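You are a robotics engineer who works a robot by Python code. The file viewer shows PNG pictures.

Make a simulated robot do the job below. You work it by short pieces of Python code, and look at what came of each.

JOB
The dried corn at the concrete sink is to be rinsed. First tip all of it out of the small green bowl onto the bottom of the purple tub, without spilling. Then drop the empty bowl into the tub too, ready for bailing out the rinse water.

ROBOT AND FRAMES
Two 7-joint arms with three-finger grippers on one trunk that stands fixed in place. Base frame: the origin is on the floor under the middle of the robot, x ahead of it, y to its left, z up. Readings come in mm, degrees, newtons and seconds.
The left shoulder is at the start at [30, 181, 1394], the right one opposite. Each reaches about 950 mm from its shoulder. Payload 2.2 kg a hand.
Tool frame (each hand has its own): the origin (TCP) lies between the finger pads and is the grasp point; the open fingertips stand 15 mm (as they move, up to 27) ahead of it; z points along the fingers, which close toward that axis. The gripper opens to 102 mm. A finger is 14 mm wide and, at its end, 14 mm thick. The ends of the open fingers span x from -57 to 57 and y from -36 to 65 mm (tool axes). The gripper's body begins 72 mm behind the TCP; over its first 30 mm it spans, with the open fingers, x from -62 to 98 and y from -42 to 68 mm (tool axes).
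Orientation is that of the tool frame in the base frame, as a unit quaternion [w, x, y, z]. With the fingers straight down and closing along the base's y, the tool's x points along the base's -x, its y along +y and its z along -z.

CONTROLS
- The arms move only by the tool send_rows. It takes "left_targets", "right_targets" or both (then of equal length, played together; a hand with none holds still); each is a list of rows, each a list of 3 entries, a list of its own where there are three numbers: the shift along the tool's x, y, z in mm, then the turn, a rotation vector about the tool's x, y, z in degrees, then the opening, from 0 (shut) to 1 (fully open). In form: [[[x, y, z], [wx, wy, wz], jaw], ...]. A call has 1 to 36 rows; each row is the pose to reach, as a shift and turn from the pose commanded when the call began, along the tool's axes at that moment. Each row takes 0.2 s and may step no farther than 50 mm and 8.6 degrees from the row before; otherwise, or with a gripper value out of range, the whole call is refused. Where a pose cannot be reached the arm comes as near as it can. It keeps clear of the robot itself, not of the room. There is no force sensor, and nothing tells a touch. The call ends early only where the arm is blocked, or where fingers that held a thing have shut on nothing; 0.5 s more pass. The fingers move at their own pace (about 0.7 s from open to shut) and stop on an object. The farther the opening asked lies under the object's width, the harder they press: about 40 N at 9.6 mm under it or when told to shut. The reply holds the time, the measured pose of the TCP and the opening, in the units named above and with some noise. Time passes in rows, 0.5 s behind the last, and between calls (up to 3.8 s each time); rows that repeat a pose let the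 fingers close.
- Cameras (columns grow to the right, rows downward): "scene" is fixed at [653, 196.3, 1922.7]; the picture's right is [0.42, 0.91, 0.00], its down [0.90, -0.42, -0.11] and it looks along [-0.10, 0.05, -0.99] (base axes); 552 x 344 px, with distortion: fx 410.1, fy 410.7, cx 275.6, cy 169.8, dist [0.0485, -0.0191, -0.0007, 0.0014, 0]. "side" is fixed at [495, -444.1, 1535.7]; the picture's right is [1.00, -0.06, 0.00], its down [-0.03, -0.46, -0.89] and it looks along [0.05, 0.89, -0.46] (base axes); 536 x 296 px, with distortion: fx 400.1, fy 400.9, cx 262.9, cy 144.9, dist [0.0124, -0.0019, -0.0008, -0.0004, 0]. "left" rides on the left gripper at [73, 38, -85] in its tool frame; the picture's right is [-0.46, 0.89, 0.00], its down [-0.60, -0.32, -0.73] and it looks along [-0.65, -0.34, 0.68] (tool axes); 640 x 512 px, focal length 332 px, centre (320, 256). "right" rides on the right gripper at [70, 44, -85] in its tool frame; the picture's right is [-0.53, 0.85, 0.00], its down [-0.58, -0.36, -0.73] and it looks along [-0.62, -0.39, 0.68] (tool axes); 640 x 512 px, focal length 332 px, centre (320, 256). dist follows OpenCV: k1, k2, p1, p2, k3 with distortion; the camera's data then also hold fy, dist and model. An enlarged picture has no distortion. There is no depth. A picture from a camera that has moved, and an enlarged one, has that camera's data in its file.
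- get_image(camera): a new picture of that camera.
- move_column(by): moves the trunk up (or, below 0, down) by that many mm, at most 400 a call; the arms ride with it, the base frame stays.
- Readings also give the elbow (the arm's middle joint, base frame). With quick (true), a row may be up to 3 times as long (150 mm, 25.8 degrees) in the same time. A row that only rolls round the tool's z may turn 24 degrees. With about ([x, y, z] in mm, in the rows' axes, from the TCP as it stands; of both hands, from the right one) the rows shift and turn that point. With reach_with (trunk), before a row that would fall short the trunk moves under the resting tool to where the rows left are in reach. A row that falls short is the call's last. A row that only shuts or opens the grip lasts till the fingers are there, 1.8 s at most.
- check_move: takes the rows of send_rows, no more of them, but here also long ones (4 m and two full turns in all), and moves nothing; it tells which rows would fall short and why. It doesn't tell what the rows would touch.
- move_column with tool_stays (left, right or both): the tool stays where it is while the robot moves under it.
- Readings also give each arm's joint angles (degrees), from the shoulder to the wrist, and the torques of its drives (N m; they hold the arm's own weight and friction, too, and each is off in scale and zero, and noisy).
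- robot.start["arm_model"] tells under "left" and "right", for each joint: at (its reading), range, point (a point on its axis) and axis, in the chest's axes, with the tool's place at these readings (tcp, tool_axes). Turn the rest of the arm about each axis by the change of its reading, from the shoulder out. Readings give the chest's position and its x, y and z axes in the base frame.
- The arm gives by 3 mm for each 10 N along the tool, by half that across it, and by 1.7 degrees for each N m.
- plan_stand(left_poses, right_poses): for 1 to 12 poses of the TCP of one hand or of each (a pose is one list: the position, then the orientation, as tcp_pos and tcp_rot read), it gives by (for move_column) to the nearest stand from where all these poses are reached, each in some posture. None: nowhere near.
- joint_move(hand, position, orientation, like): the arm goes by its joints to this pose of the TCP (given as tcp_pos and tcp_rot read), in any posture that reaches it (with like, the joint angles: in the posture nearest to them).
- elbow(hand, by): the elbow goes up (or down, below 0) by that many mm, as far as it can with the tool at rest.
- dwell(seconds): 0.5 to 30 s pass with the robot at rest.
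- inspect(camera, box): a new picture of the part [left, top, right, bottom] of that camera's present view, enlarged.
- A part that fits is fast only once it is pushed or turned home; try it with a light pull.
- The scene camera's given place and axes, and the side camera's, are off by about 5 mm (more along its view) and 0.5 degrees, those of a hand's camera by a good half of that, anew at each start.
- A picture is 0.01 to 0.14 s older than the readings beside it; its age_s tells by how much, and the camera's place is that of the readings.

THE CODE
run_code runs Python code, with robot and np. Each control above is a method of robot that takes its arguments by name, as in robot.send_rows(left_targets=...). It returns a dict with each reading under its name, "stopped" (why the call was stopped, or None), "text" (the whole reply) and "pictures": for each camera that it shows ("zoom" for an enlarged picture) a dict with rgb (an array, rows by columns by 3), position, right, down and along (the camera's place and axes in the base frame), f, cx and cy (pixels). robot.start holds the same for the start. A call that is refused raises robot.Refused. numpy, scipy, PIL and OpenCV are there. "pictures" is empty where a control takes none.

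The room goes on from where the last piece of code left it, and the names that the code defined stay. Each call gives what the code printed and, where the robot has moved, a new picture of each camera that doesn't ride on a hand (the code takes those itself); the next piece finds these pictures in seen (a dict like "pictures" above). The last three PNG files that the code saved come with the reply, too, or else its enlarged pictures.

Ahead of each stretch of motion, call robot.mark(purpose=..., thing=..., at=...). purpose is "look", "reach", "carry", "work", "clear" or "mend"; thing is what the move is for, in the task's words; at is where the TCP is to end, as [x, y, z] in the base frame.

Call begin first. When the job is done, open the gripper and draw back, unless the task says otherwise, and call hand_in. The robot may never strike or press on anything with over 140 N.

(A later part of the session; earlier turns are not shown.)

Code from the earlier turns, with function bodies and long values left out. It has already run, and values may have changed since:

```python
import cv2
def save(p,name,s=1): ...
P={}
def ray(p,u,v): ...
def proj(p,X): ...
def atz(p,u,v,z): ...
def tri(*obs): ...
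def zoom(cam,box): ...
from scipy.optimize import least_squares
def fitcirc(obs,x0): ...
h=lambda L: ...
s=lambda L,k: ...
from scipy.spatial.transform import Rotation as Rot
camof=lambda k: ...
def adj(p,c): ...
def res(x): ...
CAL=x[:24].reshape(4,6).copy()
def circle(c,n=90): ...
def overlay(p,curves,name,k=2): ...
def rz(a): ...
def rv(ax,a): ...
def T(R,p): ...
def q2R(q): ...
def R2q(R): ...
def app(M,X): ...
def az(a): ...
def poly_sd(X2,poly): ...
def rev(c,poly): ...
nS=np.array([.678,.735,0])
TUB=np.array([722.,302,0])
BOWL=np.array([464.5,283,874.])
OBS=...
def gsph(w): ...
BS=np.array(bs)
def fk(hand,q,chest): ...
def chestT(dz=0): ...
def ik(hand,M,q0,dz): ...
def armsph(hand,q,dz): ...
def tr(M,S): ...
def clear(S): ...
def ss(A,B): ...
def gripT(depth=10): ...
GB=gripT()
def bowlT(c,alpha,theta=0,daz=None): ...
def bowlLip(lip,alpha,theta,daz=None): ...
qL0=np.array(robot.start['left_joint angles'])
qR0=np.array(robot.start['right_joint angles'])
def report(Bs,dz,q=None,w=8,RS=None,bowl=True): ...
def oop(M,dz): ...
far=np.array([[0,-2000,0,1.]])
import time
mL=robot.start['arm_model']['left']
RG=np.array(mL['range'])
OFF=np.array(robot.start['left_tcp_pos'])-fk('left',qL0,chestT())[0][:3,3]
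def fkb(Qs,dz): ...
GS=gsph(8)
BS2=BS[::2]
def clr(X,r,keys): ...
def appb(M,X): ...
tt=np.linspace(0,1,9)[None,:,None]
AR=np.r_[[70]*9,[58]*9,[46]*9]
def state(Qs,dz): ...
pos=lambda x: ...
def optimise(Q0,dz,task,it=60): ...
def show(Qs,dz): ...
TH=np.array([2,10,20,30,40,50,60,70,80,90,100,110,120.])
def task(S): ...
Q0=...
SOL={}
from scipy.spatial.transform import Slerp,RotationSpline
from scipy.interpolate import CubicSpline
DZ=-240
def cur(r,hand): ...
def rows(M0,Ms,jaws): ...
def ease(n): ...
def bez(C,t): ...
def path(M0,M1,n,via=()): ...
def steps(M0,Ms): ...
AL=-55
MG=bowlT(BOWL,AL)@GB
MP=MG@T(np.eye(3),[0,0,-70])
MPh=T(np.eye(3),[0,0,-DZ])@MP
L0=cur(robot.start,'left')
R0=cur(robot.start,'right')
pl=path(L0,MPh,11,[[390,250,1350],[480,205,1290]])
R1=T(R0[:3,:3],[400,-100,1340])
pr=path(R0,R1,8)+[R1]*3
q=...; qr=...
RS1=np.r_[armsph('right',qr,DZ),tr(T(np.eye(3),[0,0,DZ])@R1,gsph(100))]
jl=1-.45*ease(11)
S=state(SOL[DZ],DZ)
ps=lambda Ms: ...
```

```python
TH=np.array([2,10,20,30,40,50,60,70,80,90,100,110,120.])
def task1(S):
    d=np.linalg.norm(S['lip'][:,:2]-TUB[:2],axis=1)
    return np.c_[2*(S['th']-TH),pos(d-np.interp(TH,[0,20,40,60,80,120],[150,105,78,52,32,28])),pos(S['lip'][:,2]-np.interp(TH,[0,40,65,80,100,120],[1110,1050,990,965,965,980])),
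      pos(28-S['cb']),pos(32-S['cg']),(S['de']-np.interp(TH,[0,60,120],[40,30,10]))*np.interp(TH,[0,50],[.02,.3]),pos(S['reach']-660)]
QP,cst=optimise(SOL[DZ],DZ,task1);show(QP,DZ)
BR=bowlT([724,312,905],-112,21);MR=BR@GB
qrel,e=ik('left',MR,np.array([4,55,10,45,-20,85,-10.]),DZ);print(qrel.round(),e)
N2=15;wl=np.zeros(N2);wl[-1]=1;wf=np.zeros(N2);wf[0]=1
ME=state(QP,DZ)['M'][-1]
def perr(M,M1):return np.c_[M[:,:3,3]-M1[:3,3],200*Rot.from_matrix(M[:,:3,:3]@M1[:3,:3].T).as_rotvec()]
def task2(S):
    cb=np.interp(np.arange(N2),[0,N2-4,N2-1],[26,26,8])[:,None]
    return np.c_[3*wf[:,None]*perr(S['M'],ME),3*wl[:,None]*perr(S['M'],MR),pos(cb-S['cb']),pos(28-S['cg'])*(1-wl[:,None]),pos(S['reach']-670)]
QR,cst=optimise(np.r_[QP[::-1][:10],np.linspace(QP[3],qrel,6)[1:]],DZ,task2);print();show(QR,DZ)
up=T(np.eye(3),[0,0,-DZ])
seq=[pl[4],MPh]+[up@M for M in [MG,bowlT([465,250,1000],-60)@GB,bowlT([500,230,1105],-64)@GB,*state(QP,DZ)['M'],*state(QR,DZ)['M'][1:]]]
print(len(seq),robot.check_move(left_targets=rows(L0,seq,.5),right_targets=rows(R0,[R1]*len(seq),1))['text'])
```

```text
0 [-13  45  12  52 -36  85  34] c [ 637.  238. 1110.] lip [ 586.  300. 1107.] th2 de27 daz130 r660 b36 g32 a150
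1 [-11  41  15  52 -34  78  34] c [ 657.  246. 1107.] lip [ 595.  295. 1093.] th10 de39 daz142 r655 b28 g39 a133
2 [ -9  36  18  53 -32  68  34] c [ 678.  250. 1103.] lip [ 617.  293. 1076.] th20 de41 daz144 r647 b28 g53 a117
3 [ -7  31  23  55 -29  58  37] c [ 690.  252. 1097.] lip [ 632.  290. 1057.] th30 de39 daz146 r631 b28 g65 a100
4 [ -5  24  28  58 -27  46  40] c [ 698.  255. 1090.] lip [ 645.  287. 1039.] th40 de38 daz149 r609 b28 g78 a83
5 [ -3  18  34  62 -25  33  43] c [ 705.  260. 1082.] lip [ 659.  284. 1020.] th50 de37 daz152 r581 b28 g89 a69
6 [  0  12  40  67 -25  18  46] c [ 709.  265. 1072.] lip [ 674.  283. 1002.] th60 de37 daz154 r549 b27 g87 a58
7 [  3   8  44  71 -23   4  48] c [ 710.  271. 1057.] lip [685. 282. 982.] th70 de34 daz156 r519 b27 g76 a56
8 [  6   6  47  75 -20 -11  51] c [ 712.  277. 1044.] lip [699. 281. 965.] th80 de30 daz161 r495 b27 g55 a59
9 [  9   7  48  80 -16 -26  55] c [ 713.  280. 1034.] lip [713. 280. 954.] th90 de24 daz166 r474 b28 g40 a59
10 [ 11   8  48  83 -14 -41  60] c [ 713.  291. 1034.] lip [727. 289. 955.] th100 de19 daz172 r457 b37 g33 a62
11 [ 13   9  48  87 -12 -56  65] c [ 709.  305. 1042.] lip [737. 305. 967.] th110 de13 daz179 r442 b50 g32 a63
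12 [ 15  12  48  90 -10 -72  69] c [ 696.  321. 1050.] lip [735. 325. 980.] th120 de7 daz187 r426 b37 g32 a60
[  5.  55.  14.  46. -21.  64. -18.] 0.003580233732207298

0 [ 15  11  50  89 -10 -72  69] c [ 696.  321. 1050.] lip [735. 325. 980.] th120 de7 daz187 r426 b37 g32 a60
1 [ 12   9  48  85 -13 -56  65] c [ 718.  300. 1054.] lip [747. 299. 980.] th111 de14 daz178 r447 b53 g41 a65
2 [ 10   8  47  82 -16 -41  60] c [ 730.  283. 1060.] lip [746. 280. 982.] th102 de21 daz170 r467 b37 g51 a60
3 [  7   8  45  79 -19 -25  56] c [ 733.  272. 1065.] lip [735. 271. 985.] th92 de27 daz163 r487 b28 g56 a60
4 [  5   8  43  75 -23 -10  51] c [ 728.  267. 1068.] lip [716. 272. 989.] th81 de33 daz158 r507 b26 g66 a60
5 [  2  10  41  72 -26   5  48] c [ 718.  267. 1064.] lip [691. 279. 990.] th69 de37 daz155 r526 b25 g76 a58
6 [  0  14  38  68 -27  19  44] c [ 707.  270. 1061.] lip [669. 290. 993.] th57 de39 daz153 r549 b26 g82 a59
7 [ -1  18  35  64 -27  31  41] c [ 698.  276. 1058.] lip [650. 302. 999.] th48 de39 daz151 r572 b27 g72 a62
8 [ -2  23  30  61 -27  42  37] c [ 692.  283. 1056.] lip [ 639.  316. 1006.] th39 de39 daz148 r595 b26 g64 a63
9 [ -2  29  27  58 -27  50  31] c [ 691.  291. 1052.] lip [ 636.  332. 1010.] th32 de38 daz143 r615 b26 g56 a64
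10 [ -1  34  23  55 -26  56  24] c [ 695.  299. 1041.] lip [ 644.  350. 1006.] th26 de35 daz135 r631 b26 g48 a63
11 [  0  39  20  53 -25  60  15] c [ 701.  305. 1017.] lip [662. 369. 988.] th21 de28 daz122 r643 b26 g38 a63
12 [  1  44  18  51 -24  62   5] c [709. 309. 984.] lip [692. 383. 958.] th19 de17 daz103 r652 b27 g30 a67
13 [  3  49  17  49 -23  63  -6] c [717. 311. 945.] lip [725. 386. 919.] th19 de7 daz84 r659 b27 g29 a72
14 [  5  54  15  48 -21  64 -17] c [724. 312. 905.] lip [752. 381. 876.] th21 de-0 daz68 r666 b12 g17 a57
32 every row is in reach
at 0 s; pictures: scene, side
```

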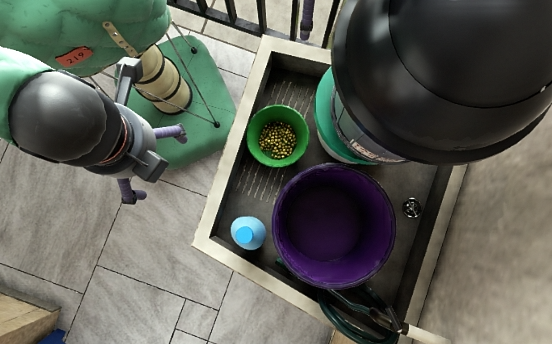

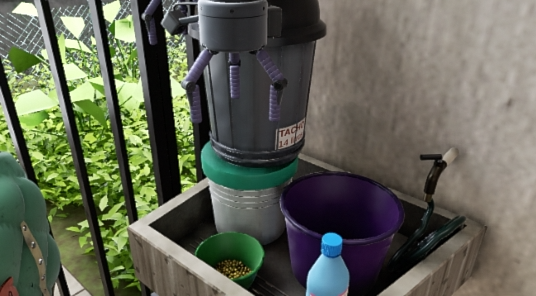

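```python
AL=-51
MG=bowlT(BOWL,AL)@GB;MP=MG@T(np.eye(3),[0,0,-70]);MPh=T(np.eye(3),[0,0,-DZ])@MP
pl=path(L0,MPh,11,[[380,250,1350],[480,205,1290]])
R1=T(R0[:3,:3],[405,-75,1340]);pr=path(R0,R1,8)+[R1]*3
robot.mark(purpose='reach',thing='small green bowl',at=MG[:3,3].round().tolist())
r=robot.send_rows(left_targets=rows(L0,pl,1-.5*ease(11)),right_targets=rows(R0,pr,1));print(r['text']);print(MPh[:3,3],R2q(MPh[:3,:3]))
P['L1']=robot.get_image(camera='left')['pictures']['left']
overlay(adj(P['L1'],np.zeros(6)),[circle([*BOWL,82]),circle([722,302,998,139]),circle([657,117,1051,18],20)],'L1.png')
```

```text
t: 3.7
left_tcp_pos: [526.9, 199.9, 1171.6]
left_tcp_rot: [-0.058, -0.329, 0.928, 0.163]
left_gripper_width: 49.9
left_joint angles: [-3.9, 35.2, 23.9, 80.0, -38.1, 64.3, 69.5]
left_joint torques: [-5.87, -15.96, -13.18, -5.21, 0.03, 0.5, -0.07]
left_elbow: [317.3, 234.4, 1602.7]
right_tcp_pos: [404.7, -76.6, 1340.7]
right_tcp_rot: [-0.001, 0.0, 1.0, 0.0]
right_gripper_width: 99.5
right_joint angles: [-23.3, 1.7, 24.9, 106.3, -22.0, 57.3, 36.9]
right_joint torques: [-2.63, -8.49, -7.02, -8.25, 0.11, -0.01, -0.06]
right_elbow: [141.3, -250.0, 1726.9]
left joints allow a turn about the tool's z of: [240.0, -100.0]
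right joints allow a turn about the tool's z of: [130.0, -210.0]
trunk travel left (down, up): [-479.0, 61.0]
chest position: [4.6, 1.3, 1392.9]
chest axes: [[1.0, 0.0, -0.0029], [0.0, 1.0, -0.0001], [0.0029, 0.0001, 1.0]]
[ 528.97535167  203.37957156 1169.42390085] [-0.05796495279866586, -0.32873558298207234, 0.9283206487385655, 0.16368797712139468]
at 4 s; pictures: scene, side, L1.png
```

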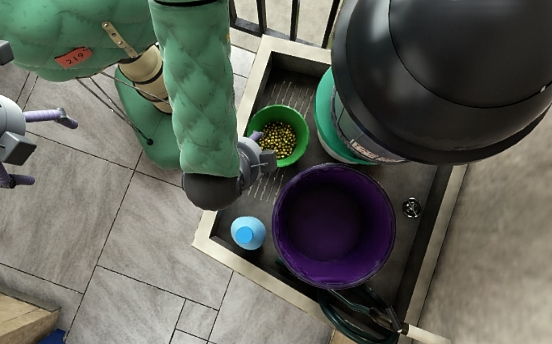

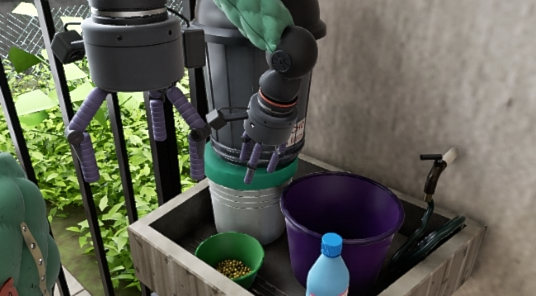

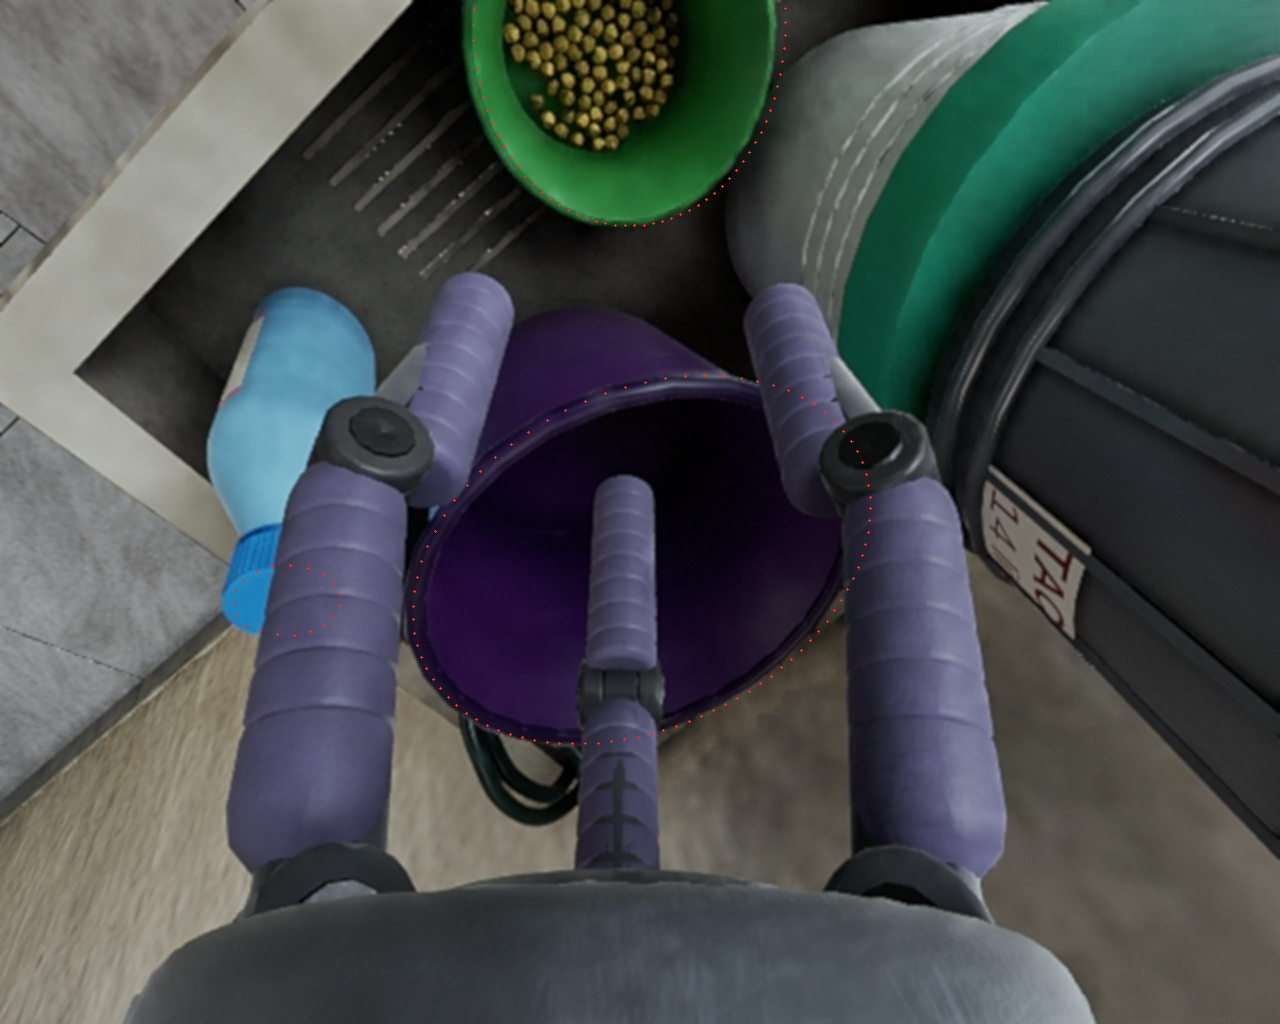

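```python
r1=r
r=robot.move_column(by=DZ);print(r['text'])
g=robot.get_image(camera='left');P['L2']=g['pictures']['left']
overlay(P['L2'],[circle([*BOWL,82],200),circle([464,283.7,807,53.5]),circle([722,302,998,139])],'L2.png')
P['D2']=zoom('side',[170,170,400,296]);save(P['D2'],'D2.png',2)
```

```text
t: 7.1
left_tcp_pos: [527.2, 200.3, 932.6]
left_tcp_rot: [-0.058, -0.329, 0.928, 0.163]
left_gripper_width: 49.9
left_joint angles: [-3.9, 35.6, 23.0, 80.5, -38.1, 64.3, 69.5]
left_joint torques: [-5.78, -15.9, -13.16, -5.2, -0.04, 0.43, -0.05]
left_elbow: [317.1, 234.7, 1366.1]
right_tcp_pos: [404.0, -75.3, 1102.3]
right_tcp_rot: [-0.001, 0.0, 1.0, 0.0]
right_gripper_width: 99.5
right_joint angles: [-23.3, 1.6, 25.2, 105.9, -22.0, 57.5, 36.8]
right_joint torques: [-2.66, -9.08, -7.44, -8.57, 0.11, -0.01, -0.02]
right_elbow: [142.3, -250.1, 1487.1]
trunk travel left (down, up): [-239.0, 301.0]
chest position: [3.1, -0.5, 1153.0]
chest axes: [[1.0, 0.0, -0.003], [0.0, 1.0, -0.0001], [0.003, 0.0001, 1.0]]
at 7 s; pictures: scene, side, L2.png, D2.png
```

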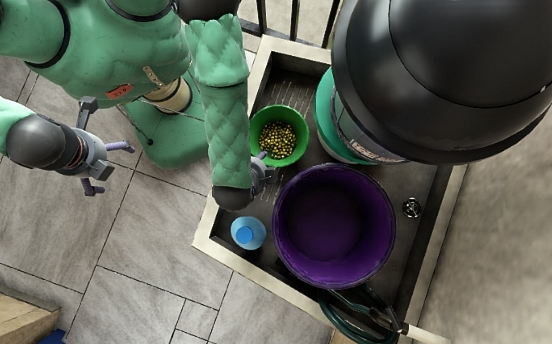

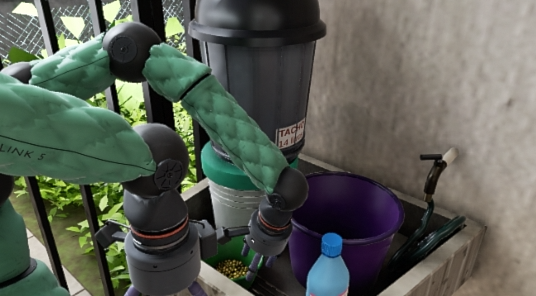

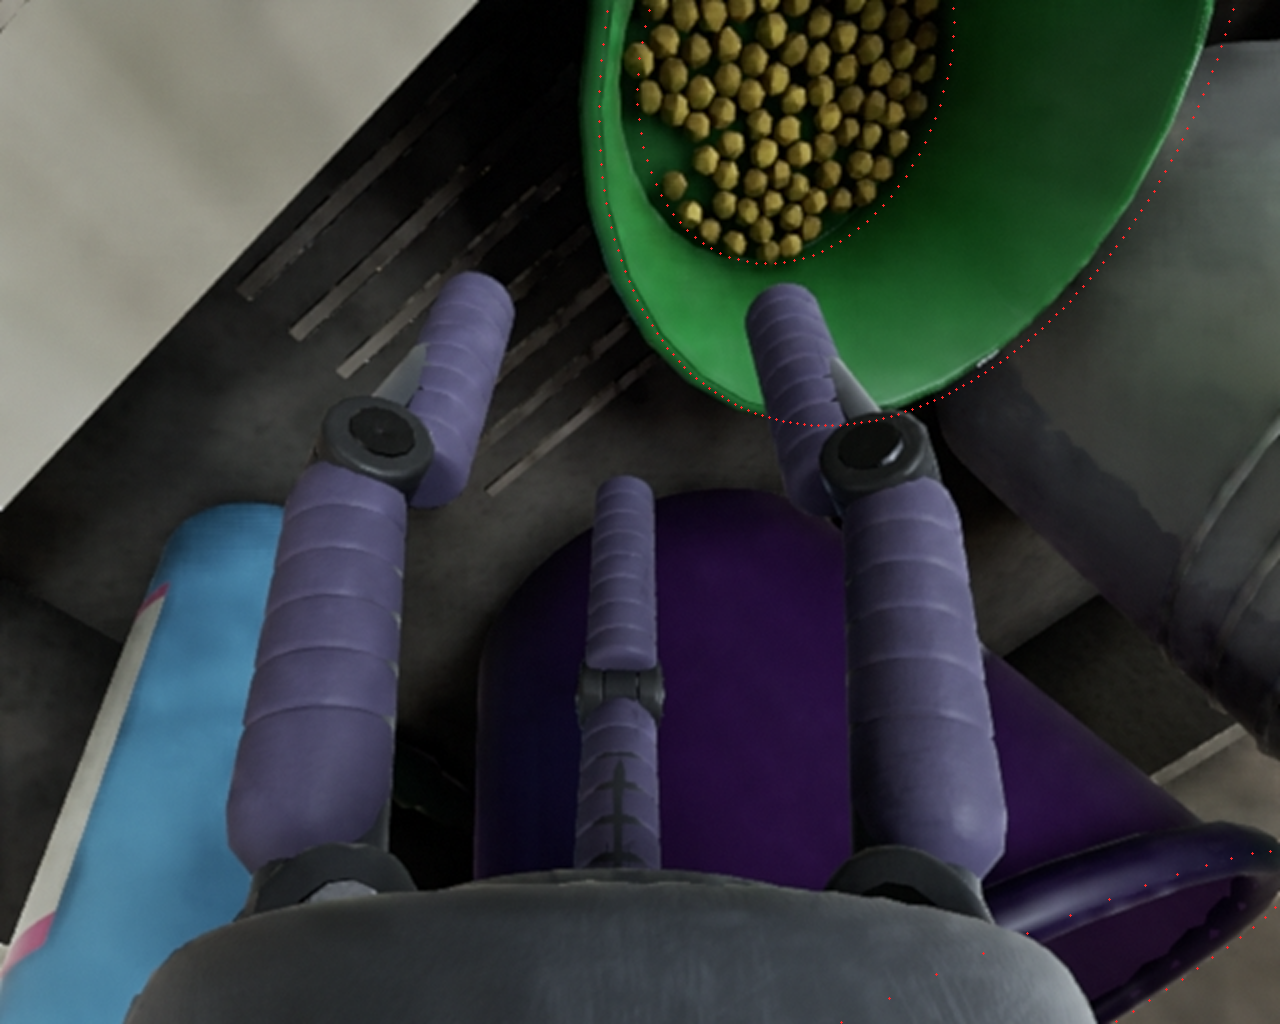

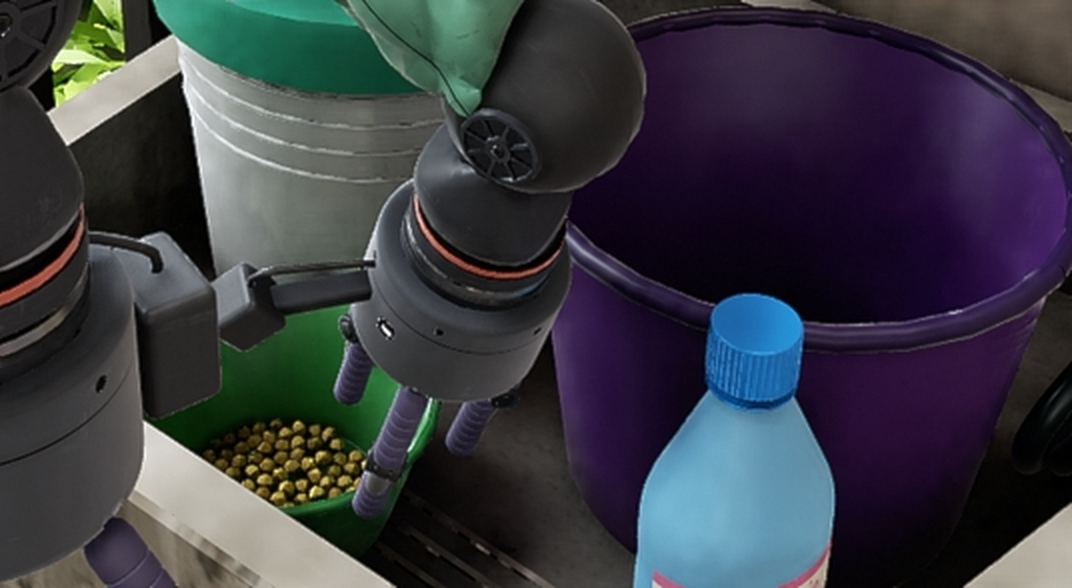

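```python
def rimpts(p,c,n=60,w=14):
    im=np.asarray(p['rgb']).astype(float);gm=cv2.GaussianBlur((im[...,1]-np.maximum(im[...,0],im[...,2]))/(im[...,1]+15),(0,0),.7)
    from scipy.ndimage import map_coordinates
    out=[]
    for a in np.linspace(0,360,n,endpoint=False):
        rr=np.linspace(c[3]-w,c[3]+w,113);X=np.array(c[:3])+az(a)*rr[:,None];uv=proj(p,X)
        if uv.min()<1 or uv[:,0].max()>im.shape[1]-2 or uv[:,1].max()>im.shape[0]-2:continue
        v=map_coordinates(gm,[uv[:,1]-.5,uv[:,0]-.5],order=1)
        if v[:15].min()<.2 or v[-15:].max()>.12:continue
        i=np.where(v>.2)[0].max();out.append(tuple(uv[i]))
    return out
o=[(P[k],rimpts(P[k],[*BOWL,82])) for k in('Lb','L1','L2')];print([len(a[1]) for a in o])
print(fitcirc(o,[464,283,874,82]),fitcirc(o[1:],[464,283,874,82]),fitcirc([o[0],o[2]],[464,283,874,82]))
print(tri((P['Lb'],596/2,693/2),(P['L1'],536/2,103/2),(P['L2'],675/2,185/2)))
# fingertips as check of the camera's mount
Mc=cur(g,'left');tips=np.array([[*(az(a)*32)[:2],z] for a in(90,210,330) for z in np.linspace(-20,24,12)])
c2=fitcirc(o,[464,283,874,82])[0]
overlay(P['L2'],[app(Mc,tips),circle(c2,200)],'L2.png')
print([atz(P['L2'],u/2,v/2,911)@nS for u,v in((478,0),(0,512))],[atz(P['L1'],u/2,v/2,911)@nS for u,v in((412,0),(75,373))])
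print([atz(P['L2'],u/2,v/2,901)@nS for u,v in((478,0),(0,512))],tri((P['L1'],75/2,373/2),(P['L0'],342/1.5,322/1.5),(P['Rt'],185/2,417/2)))
```

```text
[37, 34, 25]
(array([464.3, 279.3, 870.3,  83.7]), np.float64(4.5)) (array([465.2, 279.3, 870.3,  83.8]), np.float64(5.5)) (array([462.9, 279.6, 871.5,  82.8]), np.float64(3.2))
(array([495.9, 247.3, 803.4]), [2.4, 2.1, 1.7])
Traceback (most recent call last):
  File "code16", line 17, in <module>
    Mc=cur(g,'left');tips=np.array([[*(az(a)*32)[:2],z] for a in(90,210,330) for z in np.linspace(-20,24,12)])
  File "code11", line 5, in cur
    def cur(r,hand):return T(q2R(r[hand+'_tcp_rot']),r[hand+'_tcp_pos'])
                                 ~^^^^^^^^^^^^^^^^^
KeyError: 'left_tcp_rot'
at 7 s; pictures: none, as the robot has not moved
```

```python
Mc=cur(r,'left');tips=np.array([[*(az(a)*32)[:2],z] for a in(90,210,330) for z in np.linspace(-20,24,12)])
for z in(866,869,872,875):
    X=np.array([atz(P['L2'],u,v,z) for u,v in o[2][1]])
    s_=least_squares(lambda x:np.hypot(X[:,0]-x[0],X[:,1]-x[1])-x[2],[464,280,82],loss='soft_l1',f_scale=.5);print(z,s_.x.round(1),np.median(np.abs(s_.fun)).round(2),(s_.x[:2]+az(AL)[:2]*s_.x[2]).round(1))
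overlay(P['L2'],[app(Mc,tips),circle([463.3,279.6,871,82.8],200)],'L2.png')
print([atz(P['L2'],u/2,v/2,911)@nS for u,v in((478,0),(0,512))],[atz(P['L1'],u/2,v/2,911)@nS for u,v in((412,0),(75,373))])
print([atz(P['L2'],u/2,v/2,901)@nS for u,v in((478,0),(0,512))],tri((P['L1'],75/2,373/2),(P['L0'],342/1.5,322/1.5),(P['Rt'],185/2,417/2)))
```

```text
866 [465.6 284.1  85. ] 0.52 [519.1 218. ]
869 [465.6 281.7  83.4] 0.51 [518.1 216.9]
872 [465.6 279.4  81.8] 0.5 [517.1 215.8]
875 [465.6 277.1  80.2] 0.49 [516.  214.7]
[np.float64(440.5841594681188), np.float64(440.48995677403474)] [np.float64(439.7819323108567), np.float64(440.61397545040785)]
[np.float64(441.25625097059407), np.float64(441.1537557858336)] (array([628.6,  21.3, 909.8]), [2.7, 4.7, 4.4])
at 7 s; pictures: L2.png
```

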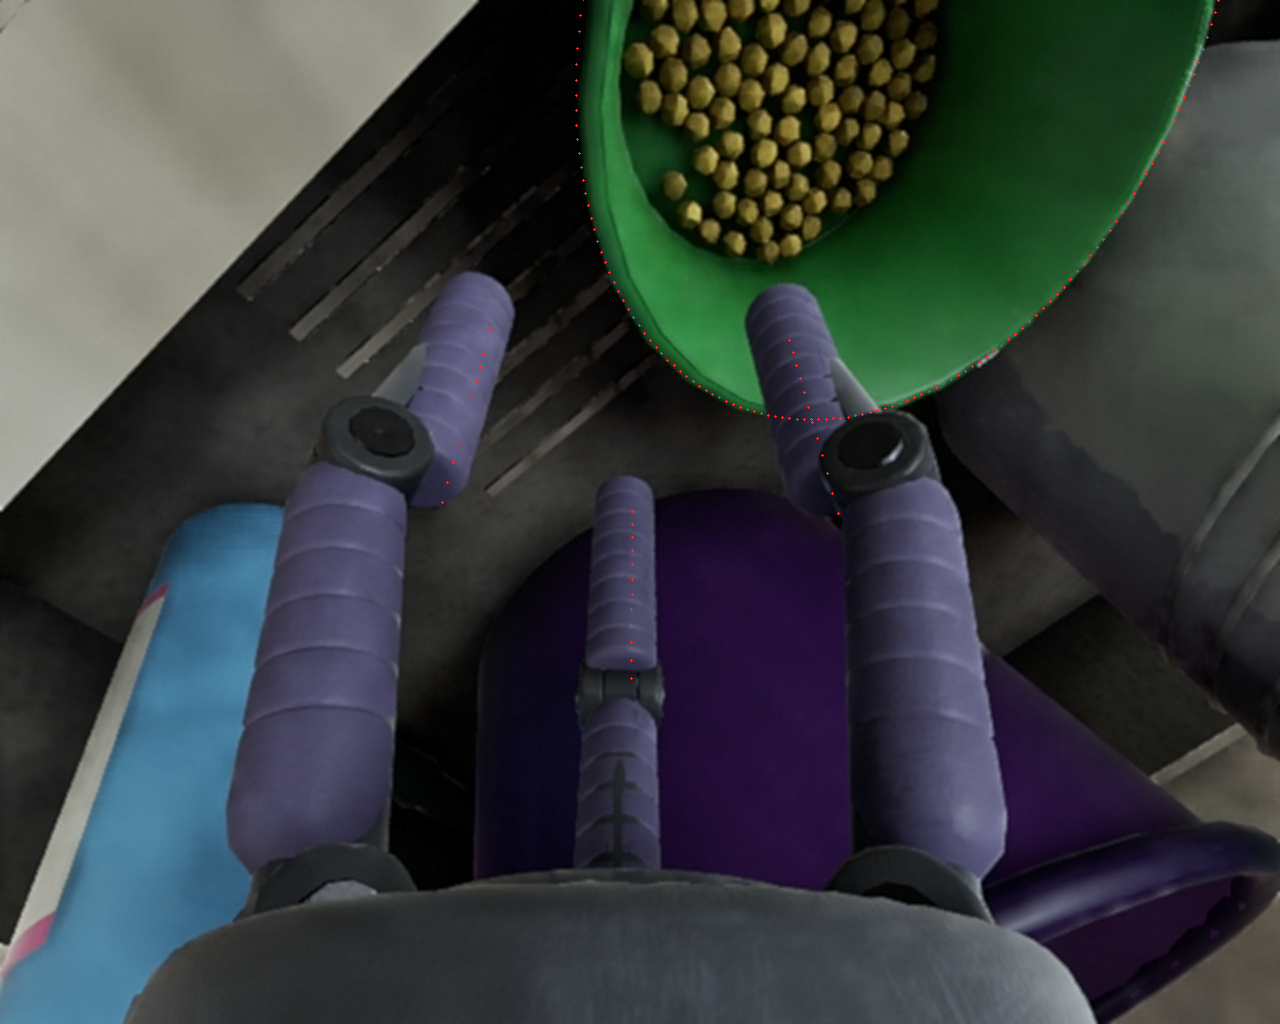

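```python
BOWL=np.array([465,282,872.5]);MG=bowlT(BOWL,AL)@GB
pl=path(Mc,MG,5)
r=robot.send_rows(left_targets=rows(Mc,pl+[MG],[.5]*5+[0]));print(r['text']);print(MG[:3,3])
P['L3']=robot.get_image(camera='left')['pictures']['left']
overlay(P['L3'],[circle([465,280,872,82],200)],'L3.png')
P['D3']=zoom('side',[185,205,350,296]);save(P['D3'],'D3.png',2)
```

```text
t: 9.6
left_tcp_pos: [514.8, 223.4, 861.3]
left_tcp_rot: [-0.058, -0.327, 0.929, 0.162]
left_gripper_width: 5.5
left_joint angles: [0.9, 39.1, 26.5, 80.2, -43.2, 57.1, 71.6]
left_joint torques: [-6.21, -16.7, -11.7, -3.31, 0.49, 0.66, 0.12]
left_elbow: [335.7, 248.9, 1331.5]
right_tcp_pos: [404.7, -76.0, 1099.4]
right_tcp_rot: [-0.001, 0.0, 1.0, -0.001]
right_gripper_width: 99.5
right_joint angles: [-23.2, 1.6, 25.2, 105.9, -22.0, 57.4, 36.9]
right_joint torques: [-2.89, -9.29, -7.52, -8.38, 0.02, -0.02, 0.05]
right_elbow: [145.0, -251.6, 1488.1]
left joints allow a turn about the tool's z of: [240.0, -100.0]
trunk travel left (down, up): [-239.0, 301.0]
chest position: [4.2, 1.2, 1153.7]
chest axes: [[1.0, 0.0001, -0.0033], [-0.0001, 1.0, -0.0007], [0.0033, 0.0007, 1.0]]
[514.40853414 220.98554168 862.14541739]
at 10 s; pictures: scene, side, L3.png, D3.png
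```

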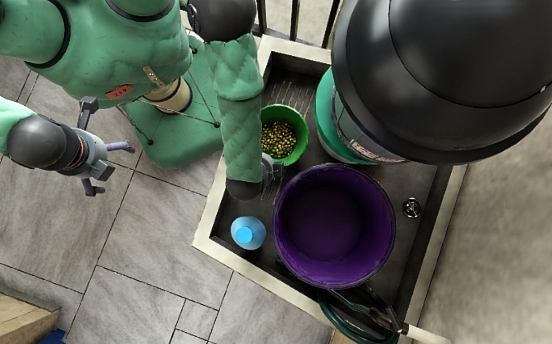

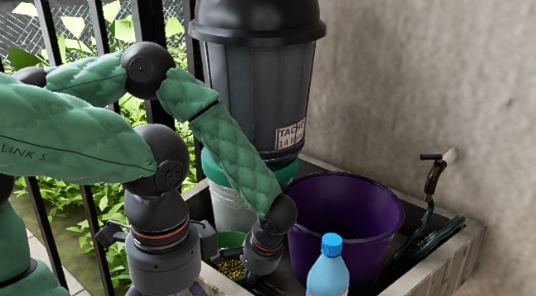

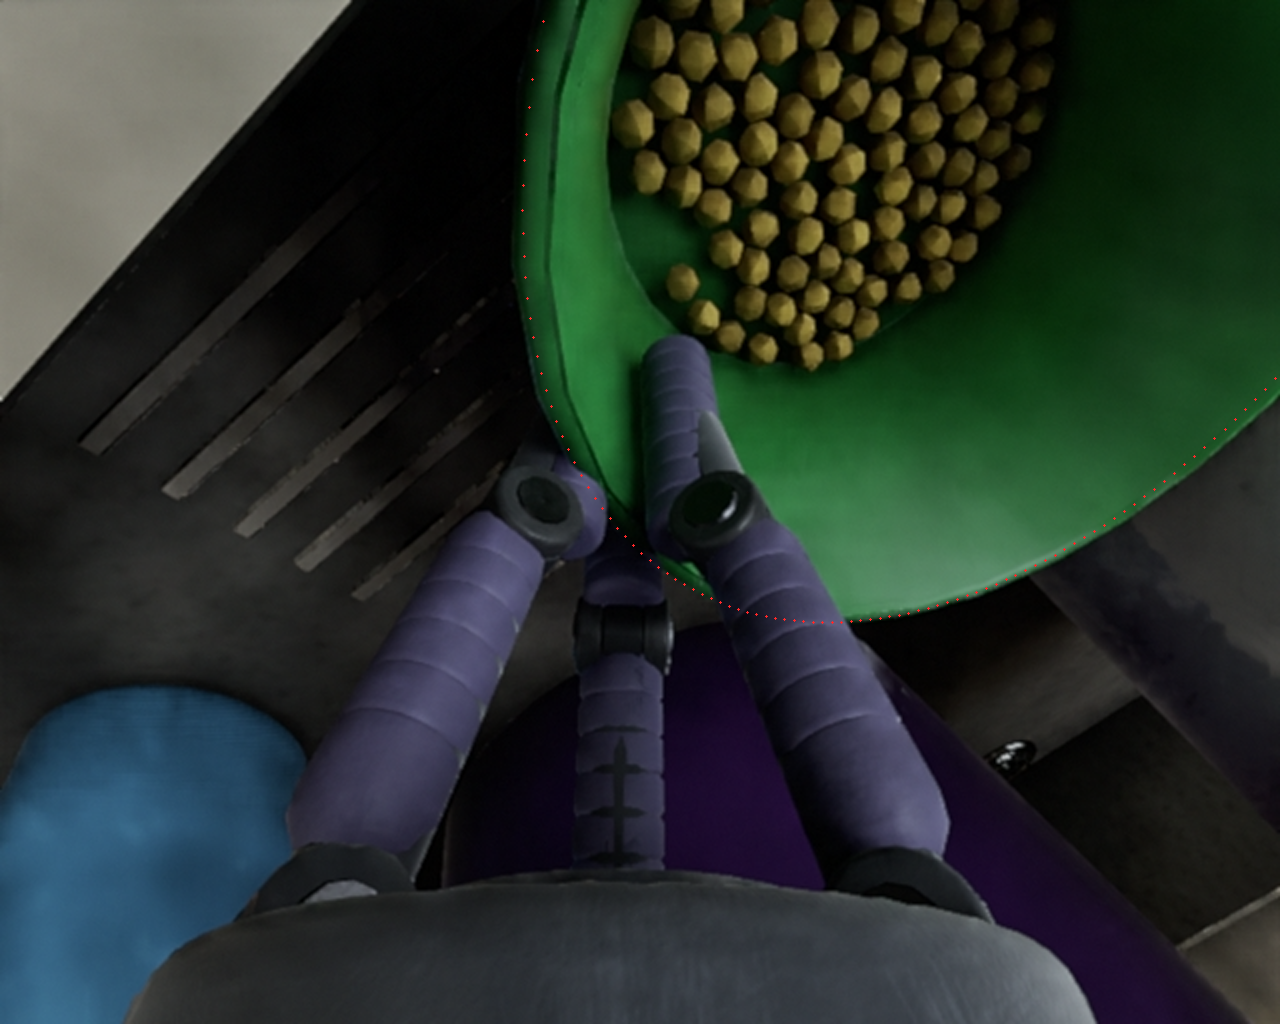

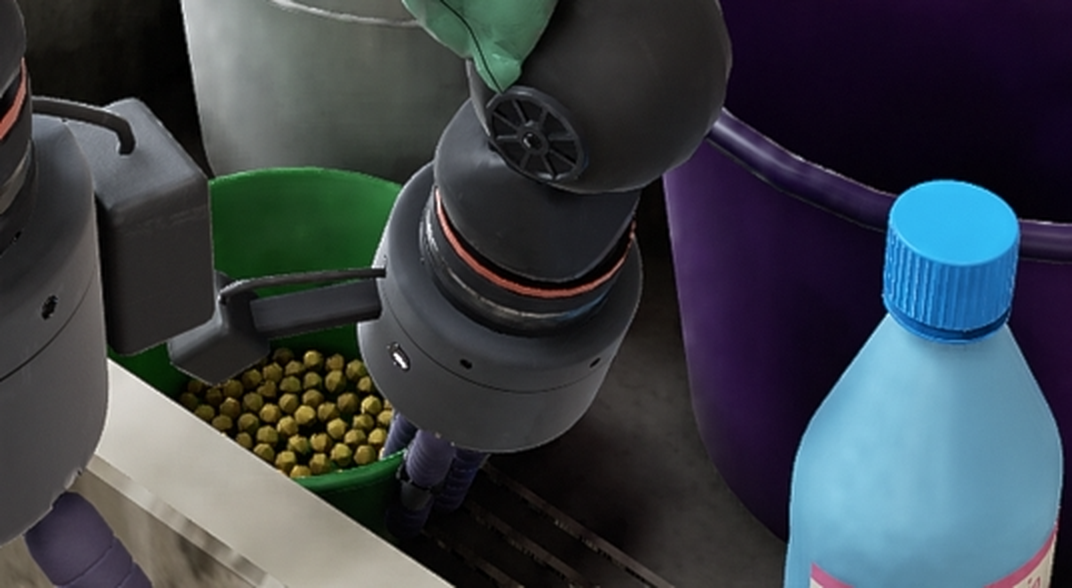

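```python
Mc=cur(r,'left');Bc=Mc@np.linalg.inv(GB);SP=state(QP,DZ)
from scipy.interpolate import PchipInterpolator
def spline(Ms,n,u=None,wrot=3):
    Ps=np.array([M[:3,3] for M in Ms]);Rs=Rot.from_matrix([M[:3,:3] for M in Ms])
    d=np.hypot(np.linalg.norm(np.diff(Ps,axis=0),axis=1),wrot*np.degrees((Rs[:-1].inv()*Rs[1:]).magnitude()));s_=np.r_[0,np.cumsum(d)];s_/=s_[-1]
    u=np.clip(ease(n) if u is None else u,0,1);cs=CubicSpline(s_,Ps,bc_type='natural');rs=RotationSpline(s_,Rs)
    return [T(rs(t).as_matrix(),cs(t)) for t in u]
Bs=spline([Bc,bowlT([469,286,905],-51),bowlT([468,268,960],-54),bowlT([468,249,1015],-58),bowlT([488,236,1078],-63),bowlT([550,232,1110],-69),bowlT([637,240,1114],-76)],18)
print(steps(Mc,[B@GB for B in Bs]))
qr=np.array(r['right_joint angles']);RS1=np.r_[armsph('right',qr,DZ),tr(cur(r,'right'),gsph(100))]
report(Bs,DZ,np.array(r['left_joint angles']),RS=RS1)
print(robot.check_move(left_targets=rows(Mc,[B@GB for B in Bs]+list(SP['M'][1:]),0))['text'])
```

```text
[(3, 0.0), (10, 0.1), (15, 0.1), (20, 0.4), (24, 1.3), (28, 1.8), (29, 2.0), (31, 2.1), (32, 2.2), (29, 2.4), (27, 2.6), (27, 2.5), (24, 2.2), (21, 1.9), (17, 1.5), (13, 1.2), (8, 0.8), (3, 0.3)]
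0 [515. 224. 865.] q [  1  40  26  79 -43  58  71] e0 |b wall 0 |g tub 15 |a tub 26 |R 150
1 [517. 225. 874.] q [  1  39  26  80 -42  59  70] e0 |b wall 2 |g tub 9 |a tub 26 |R 152
2 [518. 225. 889.] q [  0  38  25  80 -41  60  70] e0 |b wall 3 |g tub 5 |a tub 31 |R 153
3 [518. 222. 909.] q [ -1  36  24  81 -40  61  69] e0 |b wall 6 |g tub 8 |a tub 43 |R 153
4 [517. 213. 931.] q [ -3  34  24  82 -40  63  68] e0 |b wall 9 |g tub 17 |a bottle 59 |R 149
5 [513. 202. 956.] q [ -5  32  23  83 -39  65  67] e0 |b wall 7 |g tub 39 |a bottle 67 |R 141
6 [510. 190. 983.] q [ -7  30  23  85 -38  67  65] e0 |b wall 13 |g wall 54 |a bottle 83 |R 138
7 [ 510.  180. 1012.] q [-10  28  21  85 -37  70  63] e0 |b wall 40 |g bottle 77 |a bottle 103 |R 124
8 [ 513.  172. 1043.] q [-12  27  20  84 -36  73  61] e0 |b tub 49 |g bottle 88 |a bottle 125 |R 113
9 [ 525.  166. 1069.] q [-13  28  18  82 -35  76  57] e0 |b tub 46 |g bottle 92 |a bottle 142 |R 106
10 [ 545.  161. 1087.] q [-14  30  16  77 -35  79  53] e0 |b tub 36 |g bottle 82 |a bottle 151 |R 107
11 [ 570.  159. 1097.] q [-14  34  13  72 -35  82  49] e0 |b tub 35 |g bottle 70 |a bottle 154 |R 109
12 [ 594.  159. 1102.] q [-14  38  11  67 -36  84  45] e0 |b tub 40 |g bottle 54 |a bottle 155 |R 113
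13 [ 614.  160. 1104.] q [-14  42   9  63 -36  85  42] e0 |b tub 42 |g bottle 43 |a can 154 |R 115
14 [ 632.  161. 1104.] q [-13  45   8  59 -36  86  39] e0 |b tub 42 |g bottle 38 |a can 154 |R 117
15 [ 645.  163. 1104.] q [-13  48   6  55 -37  87  36] e0 |b tub 42 |g bottle 37 |a can 153 |R 118
16 [ 653.  163. 1104.] q [-13  50   5  53 -37  88  35] e0 |b tub 42 |g bottle 35 |a can 153 |R 118
17 [ 656.  164. 1104.] q [-13  51   5  52 -37  88  34] e0 |b tub 42 |g bottle 35 |a can 153 |R 118
every row is in reach
at 10 s; pictures: scene, side
```

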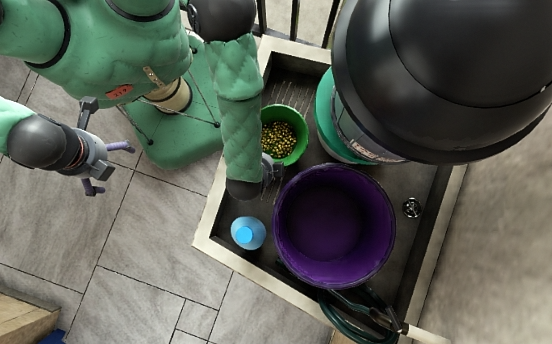

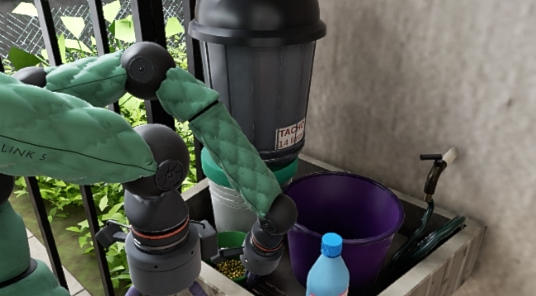

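```python
Bs=spline([Bc,bowlT([463,291,905],-55),bowlT([460,277,960],-59),bowlT([465,254,1015],-62),bowlT([488,238,1078],-65),bowlT([550,233,1110],-70),bowlT([637,240,1114],-76)],18)
report(Bs[:9],DZ,np.array(r['left_joint angles']),RS=RS1)
mn=min((f(S_[:,:3])-S_[:,3]).min() for B in Bs for S_ in [tr(B@GB,GS)] for f in OBS.values());mp=min((OBS['pail'](app(B,BS[:,:3]))-2.5).min() for B in Bs);print(mn,mp)
if mn>12 and mp>12:
    robot.mark(purpose='carry',thing='small green bowl',at=(Bs[-1]@GB)[:3,3].round().tolist())
    r=robot.send_rows(left_targets=rows(Mc,[B@GB for B in Bs],0));print(r['text'])
    Mc=cur(r,'left');Bc=Mc@np.linalg.inv(GB)
    def looks(tag,sbox=[215,140,435,300],dbox=[220,100,450,270]):
        cs=[app(Bc,circle([0,0,0,82],120)),app(Bc,circle([0,0,-70,55],60)),circle([722,302,998,139])]
        P['L'+tag]=robot.get_image(camera='left')['pictures']['left'];P['S'+tag]=zoom('scene',sbox);P['D'+tag]=zoom('side',dbox)
        overlay(P['L'+tag],cs[::2],'L'+tag+'.png');overlay(adj(P['S'+tag],CAL[0]),cs,'S'+tag+'.png');overlay(adj(P['D'+tag],CAL[1]),cs,'D'+tag+'.png')
    looks('4')
```

```text
0 [514. 224. 864.] q [  1  40  26  80 -43  58  71] e0 |b wall 0 |g tub 16 |a tub 27 |R 150
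1 [512. 225. 873.] q [  1  38  26  81 -43  58  70] e0 |b wall 2 |g tub 14 |a tub 30 |R 149
2 [509. 227. 888.] q [  0  36  26  82 -43  58  69] e0 |b wall 3 |g tub 14 |a tub 38 |R 148
3 [506. 225. 906.] q [ -1  34  26  84 -43  59  67] e0 |b wall 4 |g tub 20 |a tub 53 |R 146
4 [502. 218. 929.] q [ -3  31  25  86 -42  60  66] e0 |b wall 10 |g tub 28 |a tub 73 |R 139
5 [500. 207. 955.] q [ -5  29  25  87 -41  62  65] e0 |b wall 8 |g wall 39 |a bottle 82 |R 134
6 [500. 195. 981.] q [ -7  27  23  88 -40  65  63] e0 |b wall 13 |g wall 51 |a bottle 93 |R 131
7 [ 503.  183. 1010.] q [-10  26  22  87 -38  68  61] e0 |b wall 38 |g wall 75 |a bottle 109 |R 122
8 [ 509.  173. 1041.] q [-12  26  20  86 -37  72  59] e0 |b tub 49 |g bottle 90 |a bottle 128 |R 111
13.556982664076006 19.406103464706195
t: 13.9
left_tcp_pos: [657.5, 160.4, 1105.2]
left_tcp_rot: [-0.021, -0.123, 0.977, 0.174]
left_gripper_width: 4.4
left_joint angles: [-13.0, 49.2, 6.4, 52.7, -37.0, 88.2, 35.0]
left_joint torques: [-7.2, -19.08, -15.13, -7.18, -0.46, 0.41, 0.0]
left_elbow: [338.1, 181.6, 1362.5]
right_tcp_pos: [404.9, -76.1, 1100.5]
right_tcp_rot: [-0.001, 0.0, 1.0, 0.0]
right_gripper_width: 99.5
right_joint angles: [-23.2, 1.6, 25.2, 106.0, -22.1, 57.4, 36.9]
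right_joint torques: [-2.43, -8.84, -8.1, -8.29, 0.07, -0.08, 0.07]
right_elbow: [141.1, -248.5, 1488.4]
left joints allow a turn about the tool's z of: [200.0, -140.0]
trunk travel left (down, up): [-239.0, 301.0]
chest position: [4.2, -1.0, 1155.3]
chest axes: [[1.0, 0.0, -0.0034], [0.0, 1.0, 0.0001], [0.0034, -0.0001, 1.0]]
at 14 s; pictures: scene, side, L4.png, S4.png, D4.png
```

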